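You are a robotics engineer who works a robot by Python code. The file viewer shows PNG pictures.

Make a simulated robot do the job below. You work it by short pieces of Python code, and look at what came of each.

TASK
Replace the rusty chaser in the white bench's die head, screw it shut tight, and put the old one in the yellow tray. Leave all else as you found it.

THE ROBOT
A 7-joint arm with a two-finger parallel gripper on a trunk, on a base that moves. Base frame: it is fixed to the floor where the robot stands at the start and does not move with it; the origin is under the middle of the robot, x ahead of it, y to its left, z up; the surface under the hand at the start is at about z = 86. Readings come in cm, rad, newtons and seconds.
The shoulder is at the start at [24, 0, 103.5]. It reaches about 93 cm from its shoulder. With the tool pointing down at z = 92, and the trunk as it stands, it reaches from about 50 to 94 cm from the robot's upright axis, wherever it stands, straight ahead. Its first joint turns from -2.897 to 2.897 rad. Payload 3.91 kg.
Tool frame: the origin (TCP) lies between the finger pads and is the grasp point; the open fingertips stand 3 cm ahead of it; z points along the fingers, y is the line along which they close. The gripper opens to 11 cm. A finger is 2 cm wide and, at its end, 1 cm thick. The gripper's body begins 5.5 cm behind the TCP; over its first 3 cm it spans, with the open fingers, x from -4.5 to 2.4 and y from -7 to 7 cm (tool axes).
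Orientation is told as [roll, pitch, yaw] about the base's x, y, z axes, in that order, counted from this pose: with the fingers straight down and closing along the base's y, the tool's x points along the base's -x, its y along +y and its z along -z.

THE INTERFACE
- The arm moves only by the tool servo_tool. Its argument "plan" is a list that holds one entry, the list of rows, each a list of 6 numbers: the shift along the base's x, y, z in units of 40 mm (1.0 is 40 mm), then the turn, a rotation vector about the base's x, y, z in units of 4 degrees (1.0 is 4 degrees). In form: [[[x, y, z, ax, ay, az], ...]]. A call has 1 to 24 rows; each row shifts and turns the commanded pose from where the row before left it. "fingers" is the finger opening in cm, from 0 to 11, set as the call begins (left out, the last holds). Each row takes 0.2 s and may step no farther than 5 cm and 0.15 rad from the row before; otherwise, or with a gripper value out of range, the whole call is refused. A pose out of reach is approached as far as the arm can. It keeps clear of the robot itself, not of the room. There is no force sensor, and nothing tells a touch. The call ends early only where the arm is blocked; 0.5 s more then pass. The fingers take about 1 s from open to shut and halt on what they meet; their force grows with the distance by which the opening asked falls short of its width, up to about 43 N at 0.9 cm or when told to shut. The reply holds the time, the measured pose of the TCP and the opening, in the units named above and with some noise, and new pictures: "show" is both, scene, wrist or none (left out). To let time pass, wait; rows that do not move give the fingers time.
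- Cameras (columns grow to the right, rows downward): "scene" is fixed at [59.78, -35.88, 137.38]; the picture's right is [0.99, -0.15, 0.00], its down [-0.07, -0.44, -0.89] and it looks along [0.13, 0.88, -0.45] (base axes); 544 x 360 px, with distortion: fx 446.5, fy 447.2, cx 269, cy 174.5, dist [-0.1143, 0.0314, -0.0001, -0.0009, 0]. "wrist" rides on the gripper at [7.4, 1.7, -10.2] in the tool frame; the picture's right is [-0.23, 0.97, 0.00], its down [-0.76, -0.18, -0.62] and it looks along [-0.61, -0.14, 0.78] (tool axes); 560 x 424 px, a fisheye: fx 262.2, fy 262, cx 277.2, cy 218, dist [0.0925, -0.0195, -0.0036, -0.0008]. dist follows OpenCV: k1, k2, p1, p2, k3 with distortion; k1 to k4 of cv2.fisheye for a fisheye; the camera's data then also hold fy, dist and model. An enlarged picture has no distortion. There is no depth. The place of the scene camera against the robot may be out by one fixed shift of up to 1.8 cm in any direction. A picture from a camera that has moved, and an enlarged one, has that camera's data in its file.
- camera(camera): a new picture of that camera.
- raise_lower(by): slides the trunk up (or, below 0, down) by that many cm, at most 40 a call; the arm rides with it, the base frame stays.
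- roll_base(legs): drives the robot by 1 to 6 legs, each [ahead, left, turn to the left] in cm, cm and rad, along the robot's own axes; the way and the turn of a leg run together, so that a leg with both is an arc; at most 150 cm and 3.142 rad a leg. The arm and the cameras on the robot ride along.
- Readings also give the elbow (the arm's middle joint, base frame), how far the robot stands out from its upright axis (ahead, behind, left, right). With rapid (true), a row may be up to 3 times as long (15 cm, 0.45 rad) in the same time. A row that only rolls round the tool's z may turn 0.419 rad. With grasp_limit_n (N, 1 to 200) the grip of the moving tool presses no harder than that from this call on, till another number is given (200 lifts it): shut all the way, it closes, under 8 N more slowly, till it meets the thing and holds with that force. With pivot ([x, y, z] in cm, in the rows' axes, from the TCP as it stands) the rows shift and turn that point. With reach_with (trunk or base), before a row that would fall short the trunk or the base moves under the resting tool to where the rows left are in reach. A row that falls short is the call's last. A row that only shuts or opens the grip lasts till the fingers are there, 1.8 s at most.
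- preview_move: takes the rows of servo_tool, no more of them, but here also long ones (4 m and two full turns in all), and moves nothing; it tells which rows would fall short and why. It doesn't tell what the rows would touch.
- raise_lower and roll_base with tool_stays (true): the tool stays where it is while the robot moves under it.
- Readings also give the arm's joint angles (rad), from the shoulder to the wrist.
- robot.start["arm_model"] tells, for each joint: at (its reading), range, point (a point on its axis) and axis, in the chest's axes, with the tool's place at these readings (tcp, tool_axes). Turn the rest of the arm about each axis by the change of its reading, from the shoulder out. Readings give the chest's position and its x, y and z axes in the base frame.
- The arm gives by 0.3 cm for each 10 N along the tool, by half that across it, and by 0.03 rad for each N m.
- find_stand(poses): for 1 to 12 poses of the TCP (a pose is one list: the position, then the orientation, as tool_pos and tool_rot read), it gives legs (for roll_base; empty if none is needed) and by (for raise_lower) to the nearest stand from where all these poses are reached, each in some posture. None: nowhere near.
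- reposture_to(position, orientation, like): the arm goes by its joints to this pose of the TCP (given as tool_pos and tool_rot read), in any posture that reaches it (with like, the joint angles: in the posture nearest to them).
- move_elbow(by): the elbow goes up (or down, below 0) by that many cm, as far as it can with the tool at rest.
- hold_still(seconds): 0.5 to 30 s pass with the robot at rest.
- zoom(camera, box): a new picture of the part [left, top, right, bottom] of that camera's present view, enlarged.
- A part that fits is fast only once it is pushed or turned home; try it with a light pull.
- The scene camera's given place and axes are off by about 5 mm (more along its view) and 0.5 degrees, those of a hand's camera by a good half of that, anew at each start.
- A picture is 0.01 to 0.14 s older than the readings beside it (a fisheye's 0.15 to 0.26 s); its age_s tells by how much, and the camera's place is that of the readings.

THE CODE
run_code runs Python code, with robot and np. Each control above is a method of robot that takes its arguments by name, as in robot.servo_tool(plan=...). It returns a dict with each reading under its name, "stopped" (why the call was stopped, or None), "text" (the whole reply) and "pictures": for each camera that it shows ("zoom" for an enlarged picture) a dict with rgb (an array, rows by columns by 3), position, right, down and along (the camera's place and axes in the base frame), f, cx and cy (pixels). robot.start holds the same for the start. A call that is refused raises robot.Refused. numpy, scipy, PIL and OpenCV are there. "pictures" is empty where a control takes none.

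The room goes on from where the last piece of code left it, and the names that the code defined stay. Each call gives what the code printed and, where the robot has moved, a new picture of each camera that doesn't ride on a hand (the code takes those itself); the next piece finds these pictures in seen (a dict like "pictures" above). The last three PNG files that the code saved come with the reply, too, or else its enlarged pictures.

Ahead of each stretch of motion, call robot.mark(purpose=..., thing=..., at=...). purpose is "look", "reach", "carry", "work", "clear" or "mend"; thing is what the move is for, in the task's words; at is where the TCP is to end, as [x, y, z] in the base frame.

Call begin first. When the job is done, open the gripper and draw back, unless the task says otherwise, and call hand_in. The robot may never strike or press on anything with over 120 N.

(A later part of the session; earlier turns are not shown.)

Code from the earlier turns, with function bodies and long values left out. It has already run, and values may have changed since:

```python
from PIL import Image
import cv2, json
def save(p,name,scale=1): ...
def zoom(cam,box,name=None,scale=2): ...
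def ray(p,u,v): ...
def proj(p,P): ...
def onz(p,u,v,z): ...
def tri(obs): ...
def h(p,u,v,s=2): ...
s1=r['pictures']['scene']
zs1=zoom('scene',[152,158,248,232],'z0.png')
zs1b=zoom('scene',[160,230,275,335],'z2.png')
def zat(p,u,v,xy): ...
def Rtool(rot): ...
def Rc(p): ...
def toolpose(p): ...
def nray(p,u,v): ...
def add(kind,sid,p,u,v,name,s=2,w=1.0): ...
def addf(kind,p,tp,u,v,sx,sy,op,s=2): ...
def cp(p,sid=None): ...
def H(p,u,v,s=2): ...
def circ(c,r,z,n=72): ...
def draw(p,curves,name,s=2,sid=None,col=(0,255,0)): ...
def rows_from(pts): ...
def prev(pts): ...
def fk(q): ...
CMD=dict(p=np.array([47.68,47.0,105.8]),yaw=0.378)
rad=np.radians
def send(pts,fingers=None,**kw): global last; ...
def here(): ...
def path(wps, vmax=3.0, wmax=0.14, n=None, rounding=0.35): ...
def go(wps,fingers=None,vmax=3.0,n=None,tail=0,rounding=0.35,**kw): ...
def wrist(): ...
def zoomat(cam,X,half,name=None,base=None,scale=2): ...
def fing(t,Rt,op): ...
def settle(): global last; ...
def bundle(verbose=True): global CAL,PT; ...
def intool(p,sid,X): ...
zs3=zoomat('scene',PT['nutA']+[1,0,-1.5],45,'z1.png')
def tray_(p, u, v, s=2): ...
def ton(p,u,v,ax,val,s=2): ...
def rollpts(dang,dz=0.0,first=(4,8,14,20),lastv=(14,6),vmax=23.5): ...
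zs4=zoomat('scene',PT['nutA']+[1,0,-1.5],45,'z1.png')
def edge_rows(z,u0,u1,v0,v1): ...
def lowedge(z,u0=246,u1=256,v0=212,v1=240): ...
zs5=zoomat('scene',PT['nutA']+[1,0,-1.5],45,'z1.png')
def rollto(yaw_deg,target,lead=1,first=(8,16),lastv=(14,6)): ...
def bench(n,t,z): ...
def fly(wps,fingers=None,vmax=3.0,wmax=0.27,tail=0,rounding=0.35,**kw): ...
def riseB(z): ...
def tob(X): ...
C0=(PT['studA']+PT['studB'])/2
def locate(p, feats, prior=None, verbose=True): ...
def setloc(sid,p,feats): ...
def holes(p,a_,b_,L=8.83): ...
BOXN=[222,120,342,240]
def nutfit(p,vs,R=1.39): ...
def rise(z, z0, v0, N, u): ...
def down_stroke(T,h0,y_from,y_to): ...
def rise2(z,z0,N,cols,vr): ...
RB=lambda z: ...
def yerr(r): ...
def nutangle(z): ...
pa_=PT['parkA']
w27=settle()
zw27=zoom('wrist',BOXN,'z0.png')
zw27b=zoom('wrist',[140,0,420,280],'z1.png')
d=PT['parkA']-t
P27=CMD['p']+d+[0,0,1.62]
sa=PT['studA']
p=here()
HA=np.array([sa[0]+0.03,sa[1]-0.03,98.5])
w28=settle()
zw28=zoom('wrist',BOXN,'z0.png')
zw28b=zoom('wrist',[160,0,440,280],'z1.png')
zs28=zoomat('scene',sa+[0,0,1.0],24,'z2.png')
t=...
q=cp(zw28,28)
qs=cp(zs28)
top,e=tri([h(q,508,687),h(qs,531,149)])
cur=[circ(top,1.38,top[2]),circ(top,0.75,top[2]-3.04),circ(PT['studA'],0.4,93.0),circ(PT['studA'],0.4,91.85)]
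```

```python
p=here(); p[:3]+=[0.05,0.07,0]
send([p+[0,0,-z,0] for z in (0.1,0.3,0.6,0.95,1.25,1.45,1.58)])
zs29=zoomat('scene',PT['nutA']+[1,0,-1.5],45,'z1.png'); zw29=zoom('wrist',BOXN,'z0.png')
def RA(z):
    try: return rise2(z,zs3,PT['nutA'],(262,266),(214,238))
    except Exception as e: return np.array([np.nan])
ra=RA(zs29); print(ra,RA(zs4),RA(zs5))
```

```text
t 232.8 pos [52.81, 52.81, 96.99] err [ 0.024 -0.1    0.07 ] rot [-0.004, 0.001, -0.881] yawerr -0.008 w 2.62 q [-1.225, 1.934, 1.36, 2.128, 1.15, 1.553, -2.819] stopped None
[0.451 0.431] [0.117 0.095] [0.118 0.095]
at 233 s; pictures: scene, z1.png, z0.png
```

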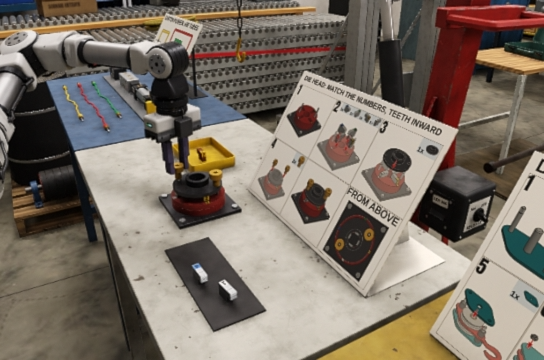

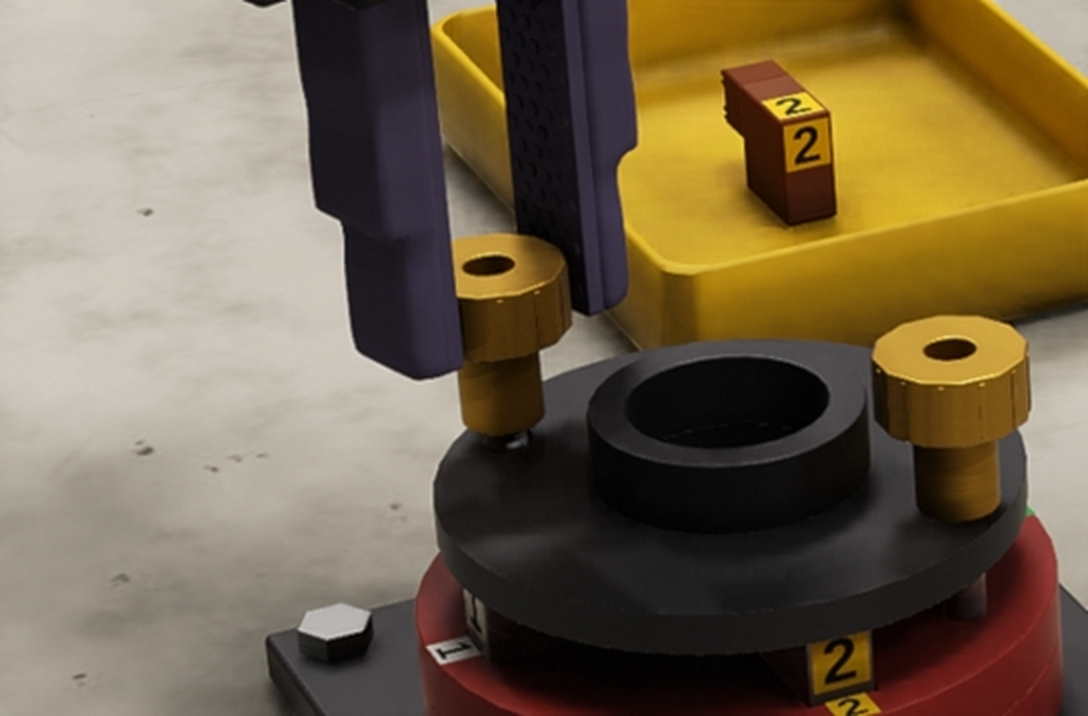

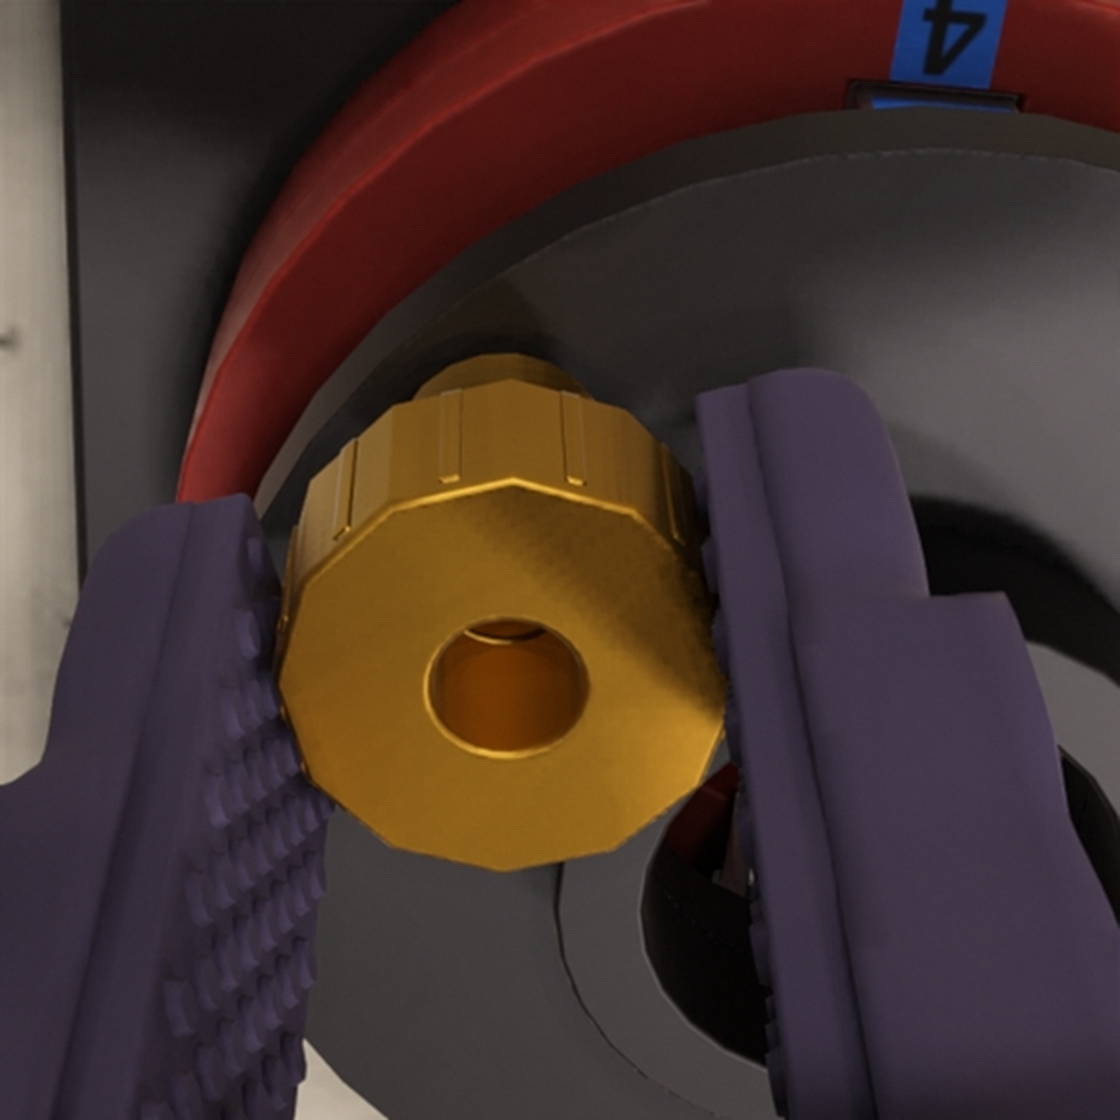

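```python
TA=np.array([52.76,52.87,96.56])
robot.mark(purpose='work',thing='near thumb nut (screw down)',at=[float(v) for v in TA])
r=send(rollto(-20,[TA[0],TA[1],96.78],lead=0,first=(4,8,14,20))); totA=330
zs29=zoomat('scene',PT['nutA']+[1,0,-1.5],45,'z1.png'); ra=RA(zs29); print('turned',totA,'rise',ra,'expected',0.45-totA/360*0.12)
ok=abs(np.nanmedian(ra)-(0.45-totA/360*0.12))<0.06 and not r['stopped']
while ok and totA<1300:
    r=down_stroke(TA,0.49-totA/360*0.125,310,-20); totA+=330
    zs29=zoomat('scene',PT['nutA']+[1,0,-1.5],45,'z1.png'); ra=RA(zs29); print('turned',totA,'rise',ra,'expected',0.45-totA/360*0.12)
    ok=abs(np.nanmedian(ra)-(0.45-totA/360*0.12))<0.08 and not r['stopped']
zw29=zoom('wrist',BOXN,'z0.png'); print(nutangle(zw29))
```

```text
t 236.8 pos [52.58, 52.75, 96.93] err [-0.18 -0.12  0.15] rot [-0.002, 0.004, -0.35] yawerr -0.001 w 2.61 q [-1.159, 1.702, 1.241, 2.128, 1.276, 1.78, 2.848] stopped None
turned 330 rise [0.336 0.31 ] expected 0.34
t 241.1 pos [52.7, 52.83, 96.89] err [-0.06  -0.04  -0.045] rot [0.002, 0.0, -0.876] yawerr -0.003 w 3.95 q [-1.232, 1.953, 1.37, 2.133, 1.147, 1.525, -2.819] stopped None
t 245.5 pos [52.72, 52.75, 96.81] err [-0.04  -0.12   0.019] rot [0.002, -0.002, -0.352] yawerr -0.003 w 2.62 q [-1.164, 1.696, 1.251, 2.138, 1.29, 1.766, 2.85] stopped None
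turned 660 rise [0.234 0.207] expected 0.23000000000000004
t 249.9 pos [52.78, 52.89, 96.76] err [ 0.02   0.02  -0.061] rot [0.004, -0.002, -0.873] yawerr -0.000 w 3.91 q [-1.237, 1.969, 1.389, 2.138, 1.143, 1.501, -2.812] stopped None
t 254.5 pos [52.71, 52.8, 96.65] err [-0.05  -0.07  -0.026] rot [-0.001, 0.001, -0.353] yawerr -0.004 w 2.66 q [-1.171, 1.726, 1.262, 2.135, 1.271, 1.745, 2.861] stopped None
turned 990 rise [0.153 0.117] expected 0.12000000000000005
t 259.0 pos [52.72, 52.81, 96.52] err [-0.04  -0.06  -0.186] rot [0.001, -0.003, -0.869] yawerr 0.004 w 3.93 q [-1.229, 1.932, 1.375, 2.138, 1.166, 1.531, -2.831] stopped None
t 263.5 pos [52.67, 52.72, 96.54] err [-0.09  -0.15  -0.022] rot [0.0, -0.001, -0.352] yawerr -0.003 w 2.63 q [-1.166, 1.702, 1.255, 2.138, 1.286, 1.761, 2.852] stopped None
turned 1320 rise [0.069 0.085] expected 0.010000000000000064
(15.7, 0.017)
at 264 s; pictures: scene, z1.png, z0.png
```

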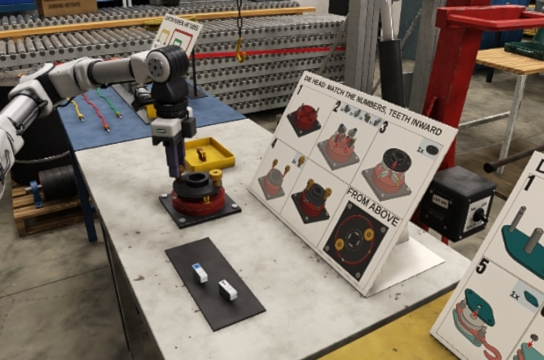

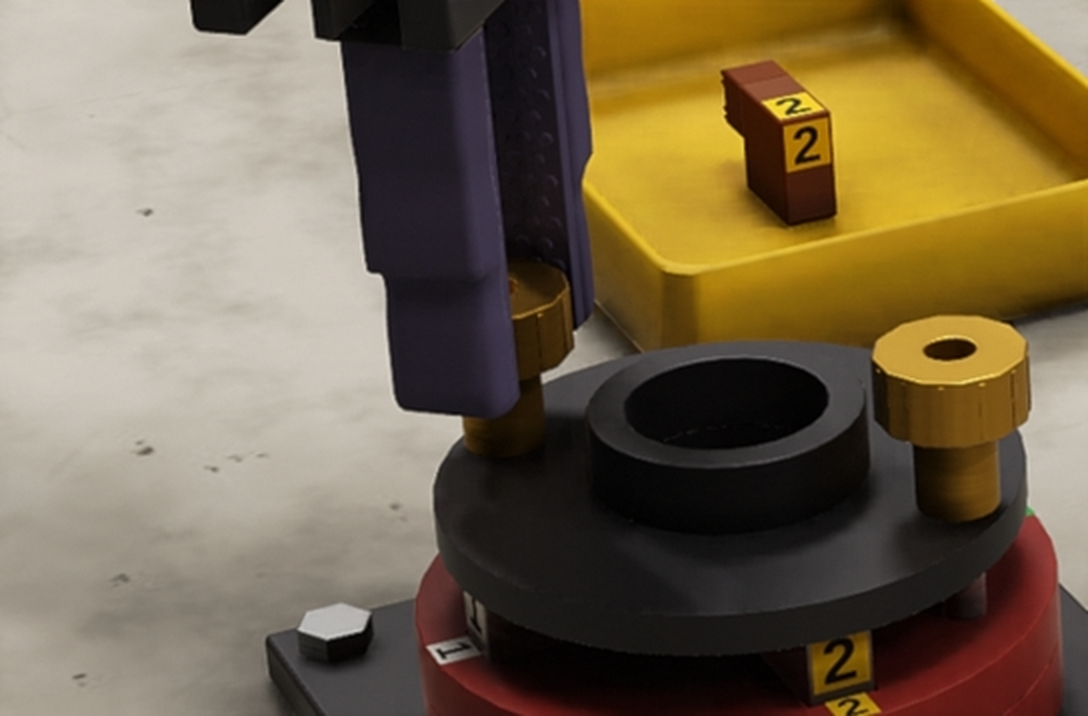

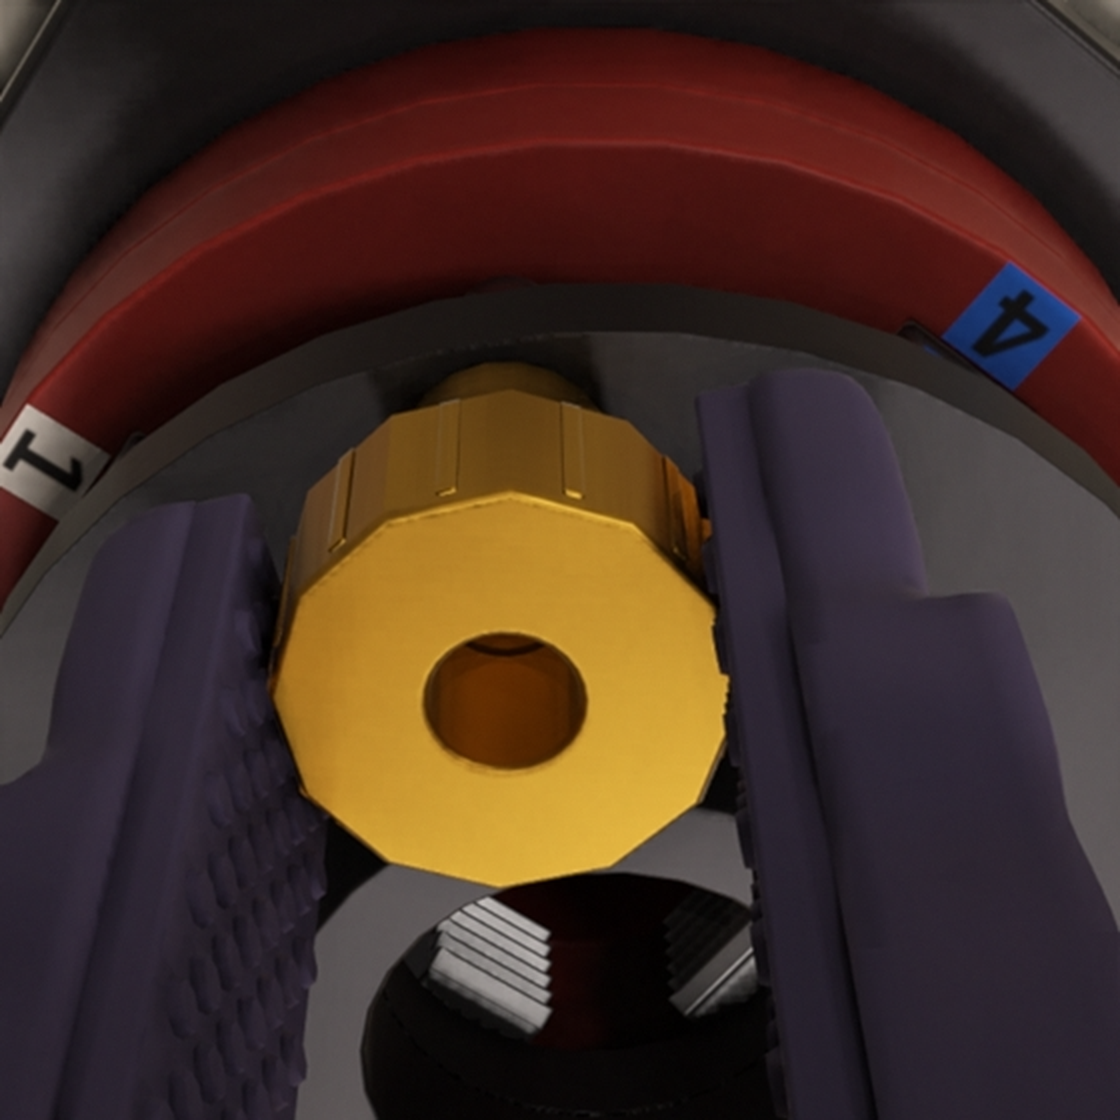

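```python
robot.mark(purpose='work',thing='near thumb nut (tighten)',at=[float(v) for v in TA])
r=send(rollto(280,TA+[0,0,0.06]),fingers=3.9)
r=send(rollto(160,TA+[0,0,0.0],first=(6,14,18),lastv=(12,6)),fingers=0); totA+=120
zw30=zoom('wrist',BOXN,'z0.png'); na=nutangle(zw30)[0]; print(totA,na); slip=(15.7-na+15)%30-15
for k in range(9):
    st=24 if slip<1.2 else 14
    p=here(); r=send([p+[0,0,0,-rad(st*f)] for f in (0.25,0.55,0.82,1.0)]); totA+=st
    zw30=zoom('wrist',BOXN,'z0.png'); nb=nutangle(zw30)[0]; ds=(na-nb+8)%30-8; slip+=ds; na=nb; print(totA,nb,'slip in step %.1f of %d, total %.1f'%(ds,st,slip))
    if ds>0.72*st or slip>17 or r['stopped']: break
zs30=zoomat('scene',PT['nutA']+[1,0,-1.5],45,'z1.png')
```

```text
t 267.6 pos [52.79, 52.93, 96.42] err [ 0.03  0.06 -0.2 ] rot [0.003, -0.003, -1.399] yawerr -0.003 w 3.92 q [-1.215, 1.874, 1.347, 2.136, 1.196, 1.587, -2.321] stopped None
t 270.2 pos [52.66, 52.69, 96.39] err [-0.1  -0.18 -0.17] rot [0.003, -0.002, 2.805] yawerr 0.012 w 2.64 q [-1.173, 1.735, 1.281, 2.136, 1.272, 1.724, -0.293] stopped None
1440 13.1
t 271.3 pos [52.65, 52.67, 96.38] err [-0.11 -0.2  -0.18] rot [0.002, 0.001, 2.565] yawerr 0.017 w 2.64 q [-1.183, 1.763, 1.293, 2.136, 1.257, 1.695, -0.044] stopped None
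1454 12.7 slip in step 0.4 of 14, total 3.0
t 272.4 pos [52.62, 52.66, 96.38] err [-0.14 -0.21 -0.18] rot [0.004, 0.006, 2.325] yawerr 0.021 w 2.64 q [-1.178, 1.735, 1.279, 2.136, 1.269, 1.719, 0.188] stopped None
1468 11.7 slip in step 1.0 of 14, total 4.0
t 273.4 pos [52.81, 52.83, 96.39] err [ 0.05 -0.04 -0.17] rot [0.002, 0.002, 2.068] yawerr 0.009 w 2.69 q [-1.185, 1.759, 1.299, 2.14, 1.26, 1.693, 0.45] stopped None
1482 0.9 slip in step 10.8 of 14, total 14.8
at 273 s; pictures: scene, z0.png, z1.png
```

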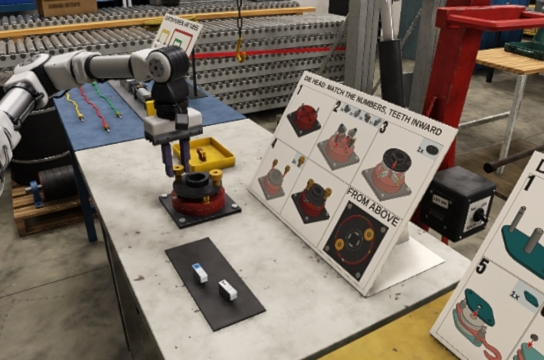

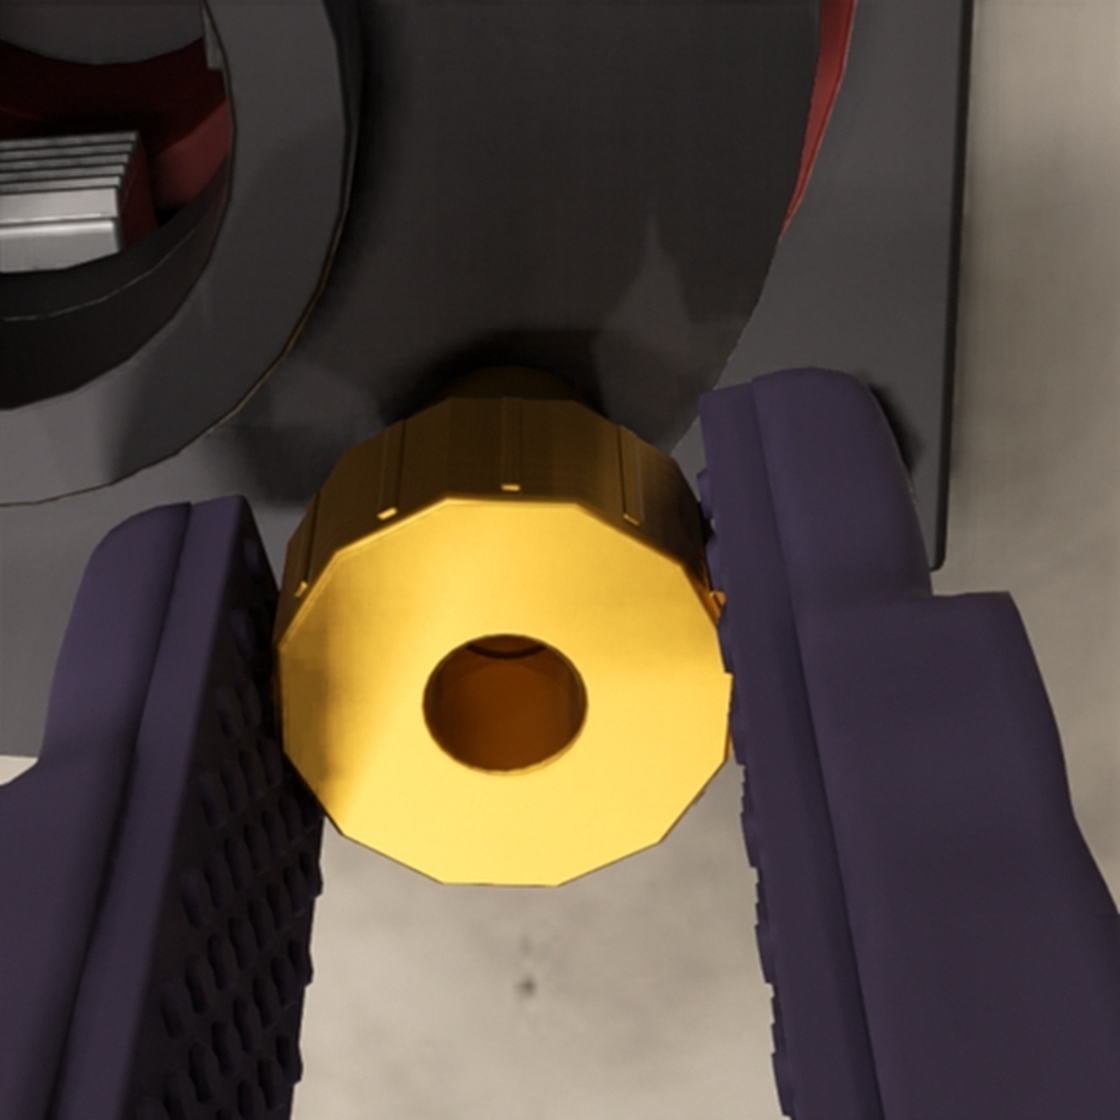

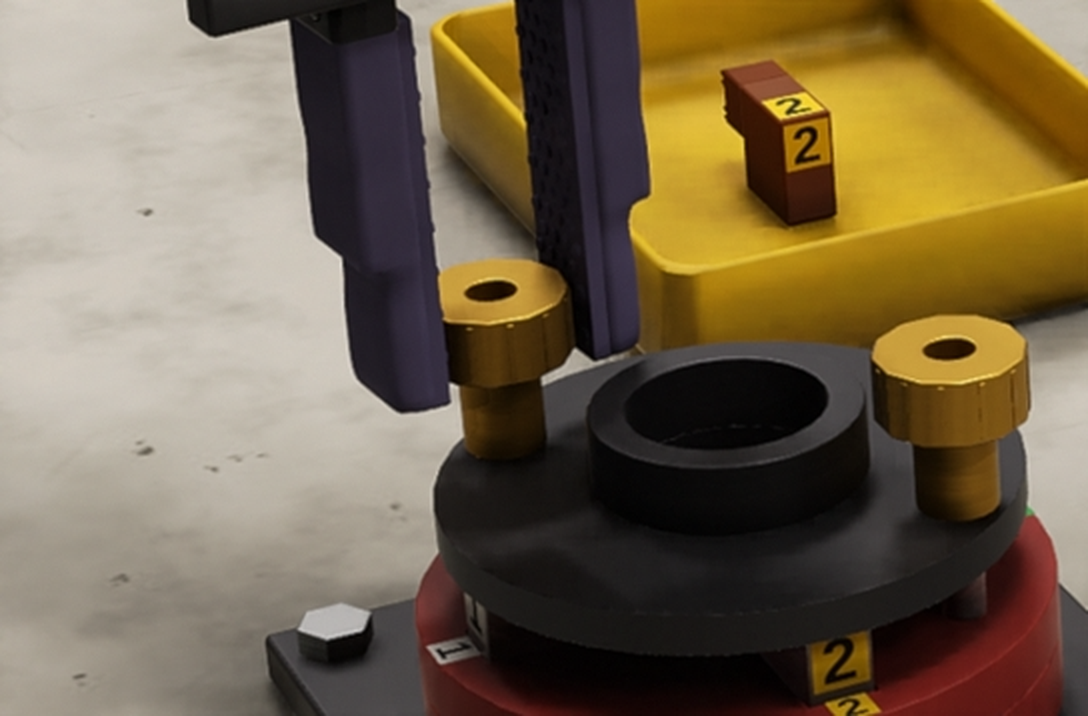

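```python
END=bench(-14,3,107)
robot.mark(purpose='clear',thing='near thumb nut',at=[float(v) for v in END])
p=here(); send([p,p+[0,0,0.6,0],p+[0,0,1.8,0],p+[0,0,3.3,0]],fingers=4.4)
p=here(); go([(p[0]-0.5,p[1]-0.2,104.5,p[3]),(*END,p[3])],fingers=8,vmax=3.0,rounding=0.45)
robot.hold_still(seconds=1.0)
zf=zoom('scene',[152,158,248,232],'z0.png')
a_=np.array(Image.fromarray(zs1['rgb']).resize((1088,716),Image.LANCZOS)); b_=np.array(Image.fromarray(zf['rgb']).resize((1088,716),Image.LANCZOS))
Image.fromarray(np.vstack([a_[40:480,220:850],b_[40:480,220:850]])).save('z1.png')
zB=zoomat('scene',PT['nutA']+[1,0,-1.5],45)
c1=zs29['rgb'][150:270,425:525]; c2=zB['rgb'][150:270,425:525]; c0=zs3['rgb'][150:270,425:525]
Image.fromarray(np.hstack([c0,c1,c2])).resize((1200,480),Image.LANCZOS).save('z2.png')
```

```text
t 275.1 pos [52.7, 52.81, 99.67] err [-0.06 -0.06 -0.19] rot [0.002, 0.001, 2.058] yawerr -0.001 w 4.4 q [-1.18, 1.798, 1.232, 2.101, 1.197, 1.737, 0.469] stopped None
t 276.9 pos [42.7, 48.65, 106.82] err [ 0.076 -0.157 -0.18 ] rot [0.002, 0.001, 2.058] yawerr -0.001 w 7.97 q [-1.356, 1.859, 0.916, 2.281, 0.906, 1.831, 0.349] stopped None
at 278 s; pictures: scene, z0.png, z1.png, z2.png
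```

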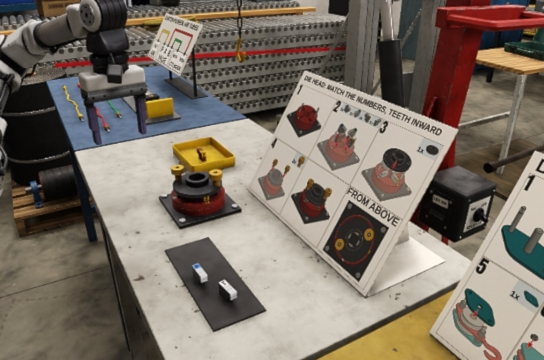

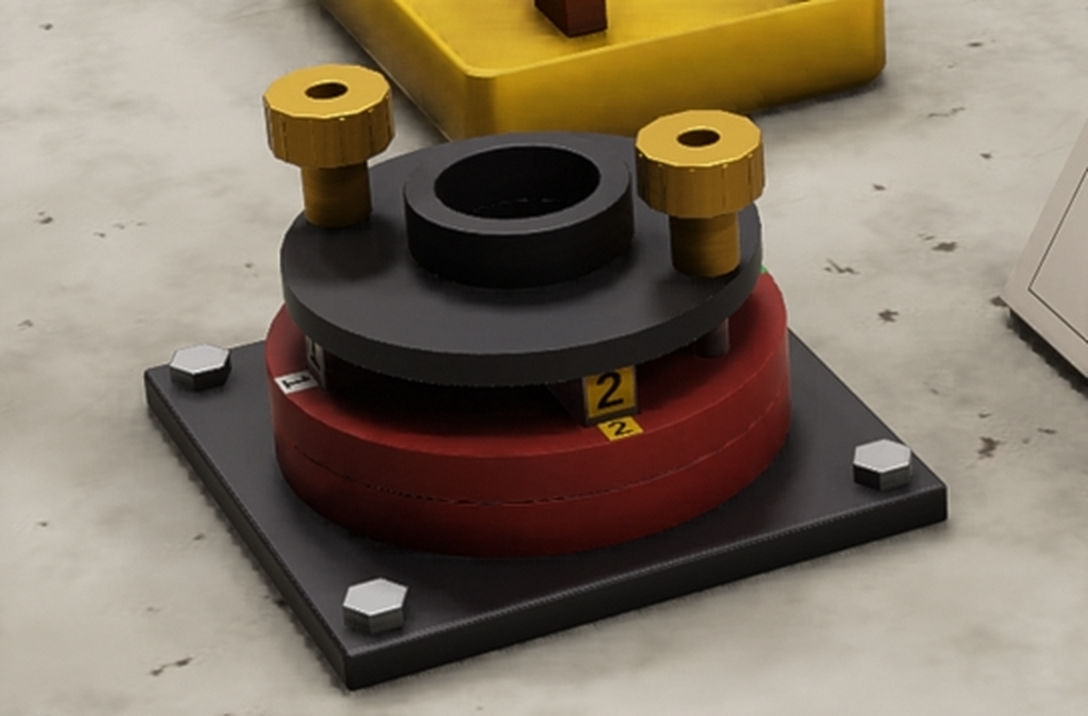

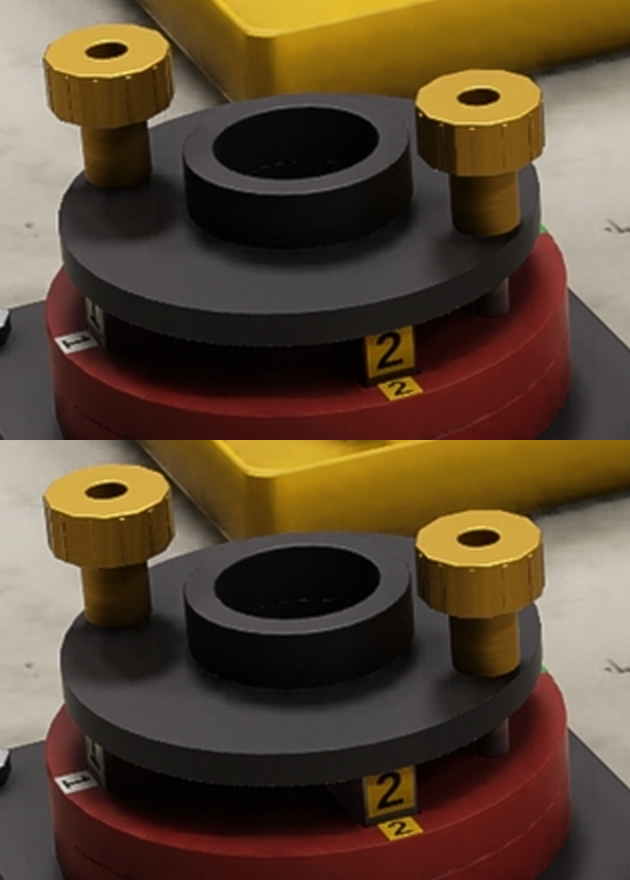

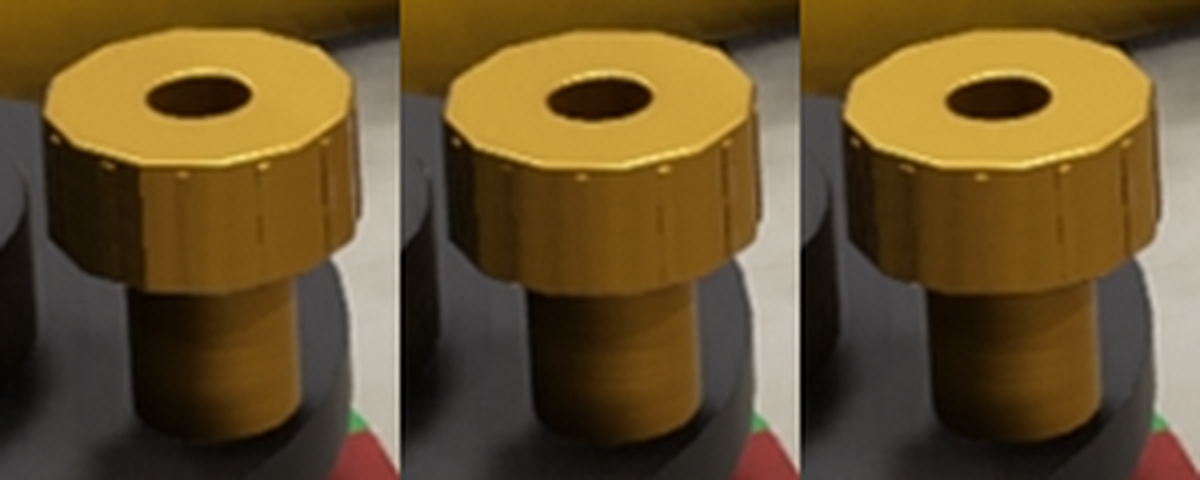

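```python
def shift(a,b,box):
    x0,y0,x1,y1=box; A_=cv2.cvtColor(a['rgb'],cv2.COLOR_RGB2GRAY).astype(np.float32); B_=cv2.cvtColor(b['rgb'],cv2.COLOR_RGB2GRAY).astype(np.float32)
    W=np.eye(2,3,dtype=np.float32); _,W=cv2.findTransformECC(A_[y0:y1,x0:x1].copy(),B_[y0:y1,x0:x1].copy(),W,cv2.MOTION_TRANSLATION,(3,200,1e-7),None,1); return W[:,2]
pp=np.diff(proj(cp(zs1),[PT['nutA'],PT['nutA']+[0,0,-1]])[:,1])[0]
for nm,box in dict(nutA=(148,37,178,53),nutB=(334,60,364,76),bolt=(168,285,208,320),lab2=(290,183,320,208)).items(): print(nm,'lower by mm',np.round(shift(zs1,zf,box)[1]/pp*10,2))
zm=zoom('scene',[160,230,275,335]); zt2=zoom('scene',[160,125,250,185],'z1.png')
Image.fromarray(np.hstack([zs1b['rgb'],zm['rgb']])).save('z0.png')
sf=robot.camera(camera='scene')['pictures']['scene']; Image.fromarray(np.hstack([s1['rgb'],sf['rgb']])).save('z2.png')
```

```text
nutA lower by mm 0.06
nutB lower by mm 0.24
bolt lower by mm -0.01
lab2 lower by mm 0.02
at 278 s; pictures: z1.png, z0.png, z2.png
```

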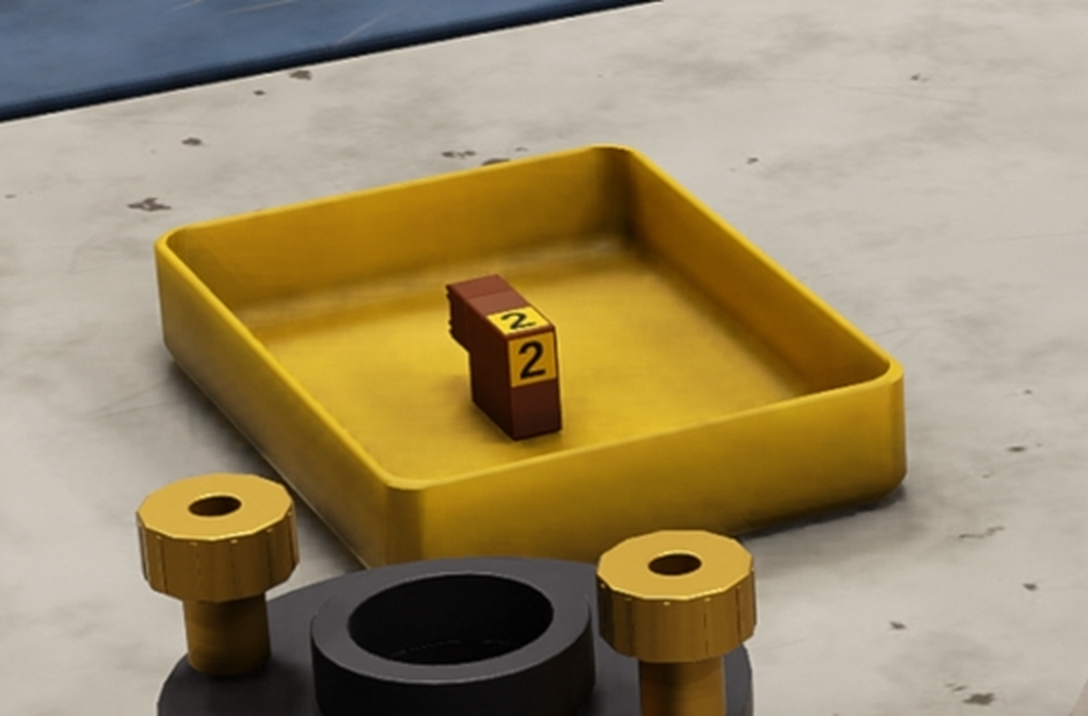

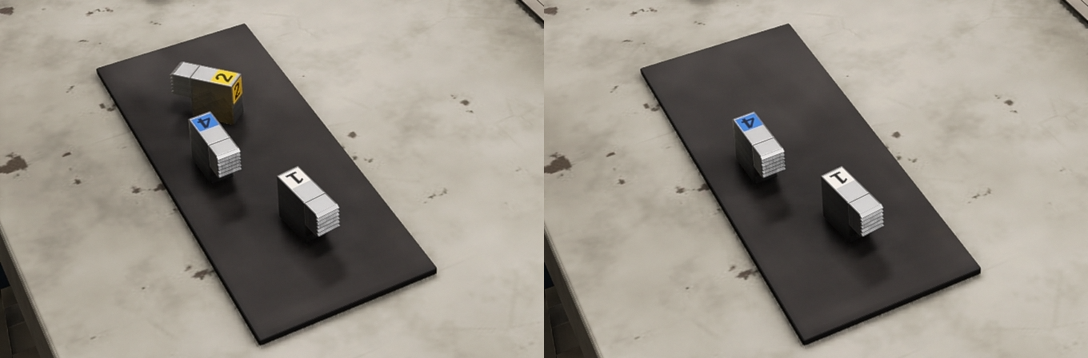

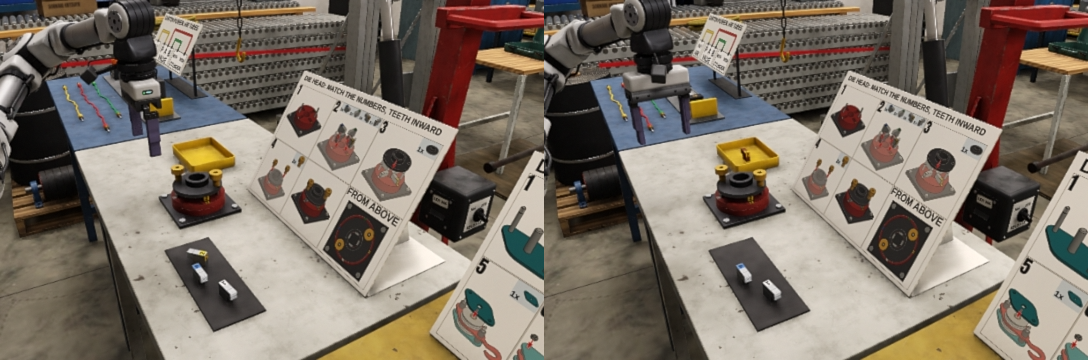

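Request:
hand_in()

```text
Handed in.
```

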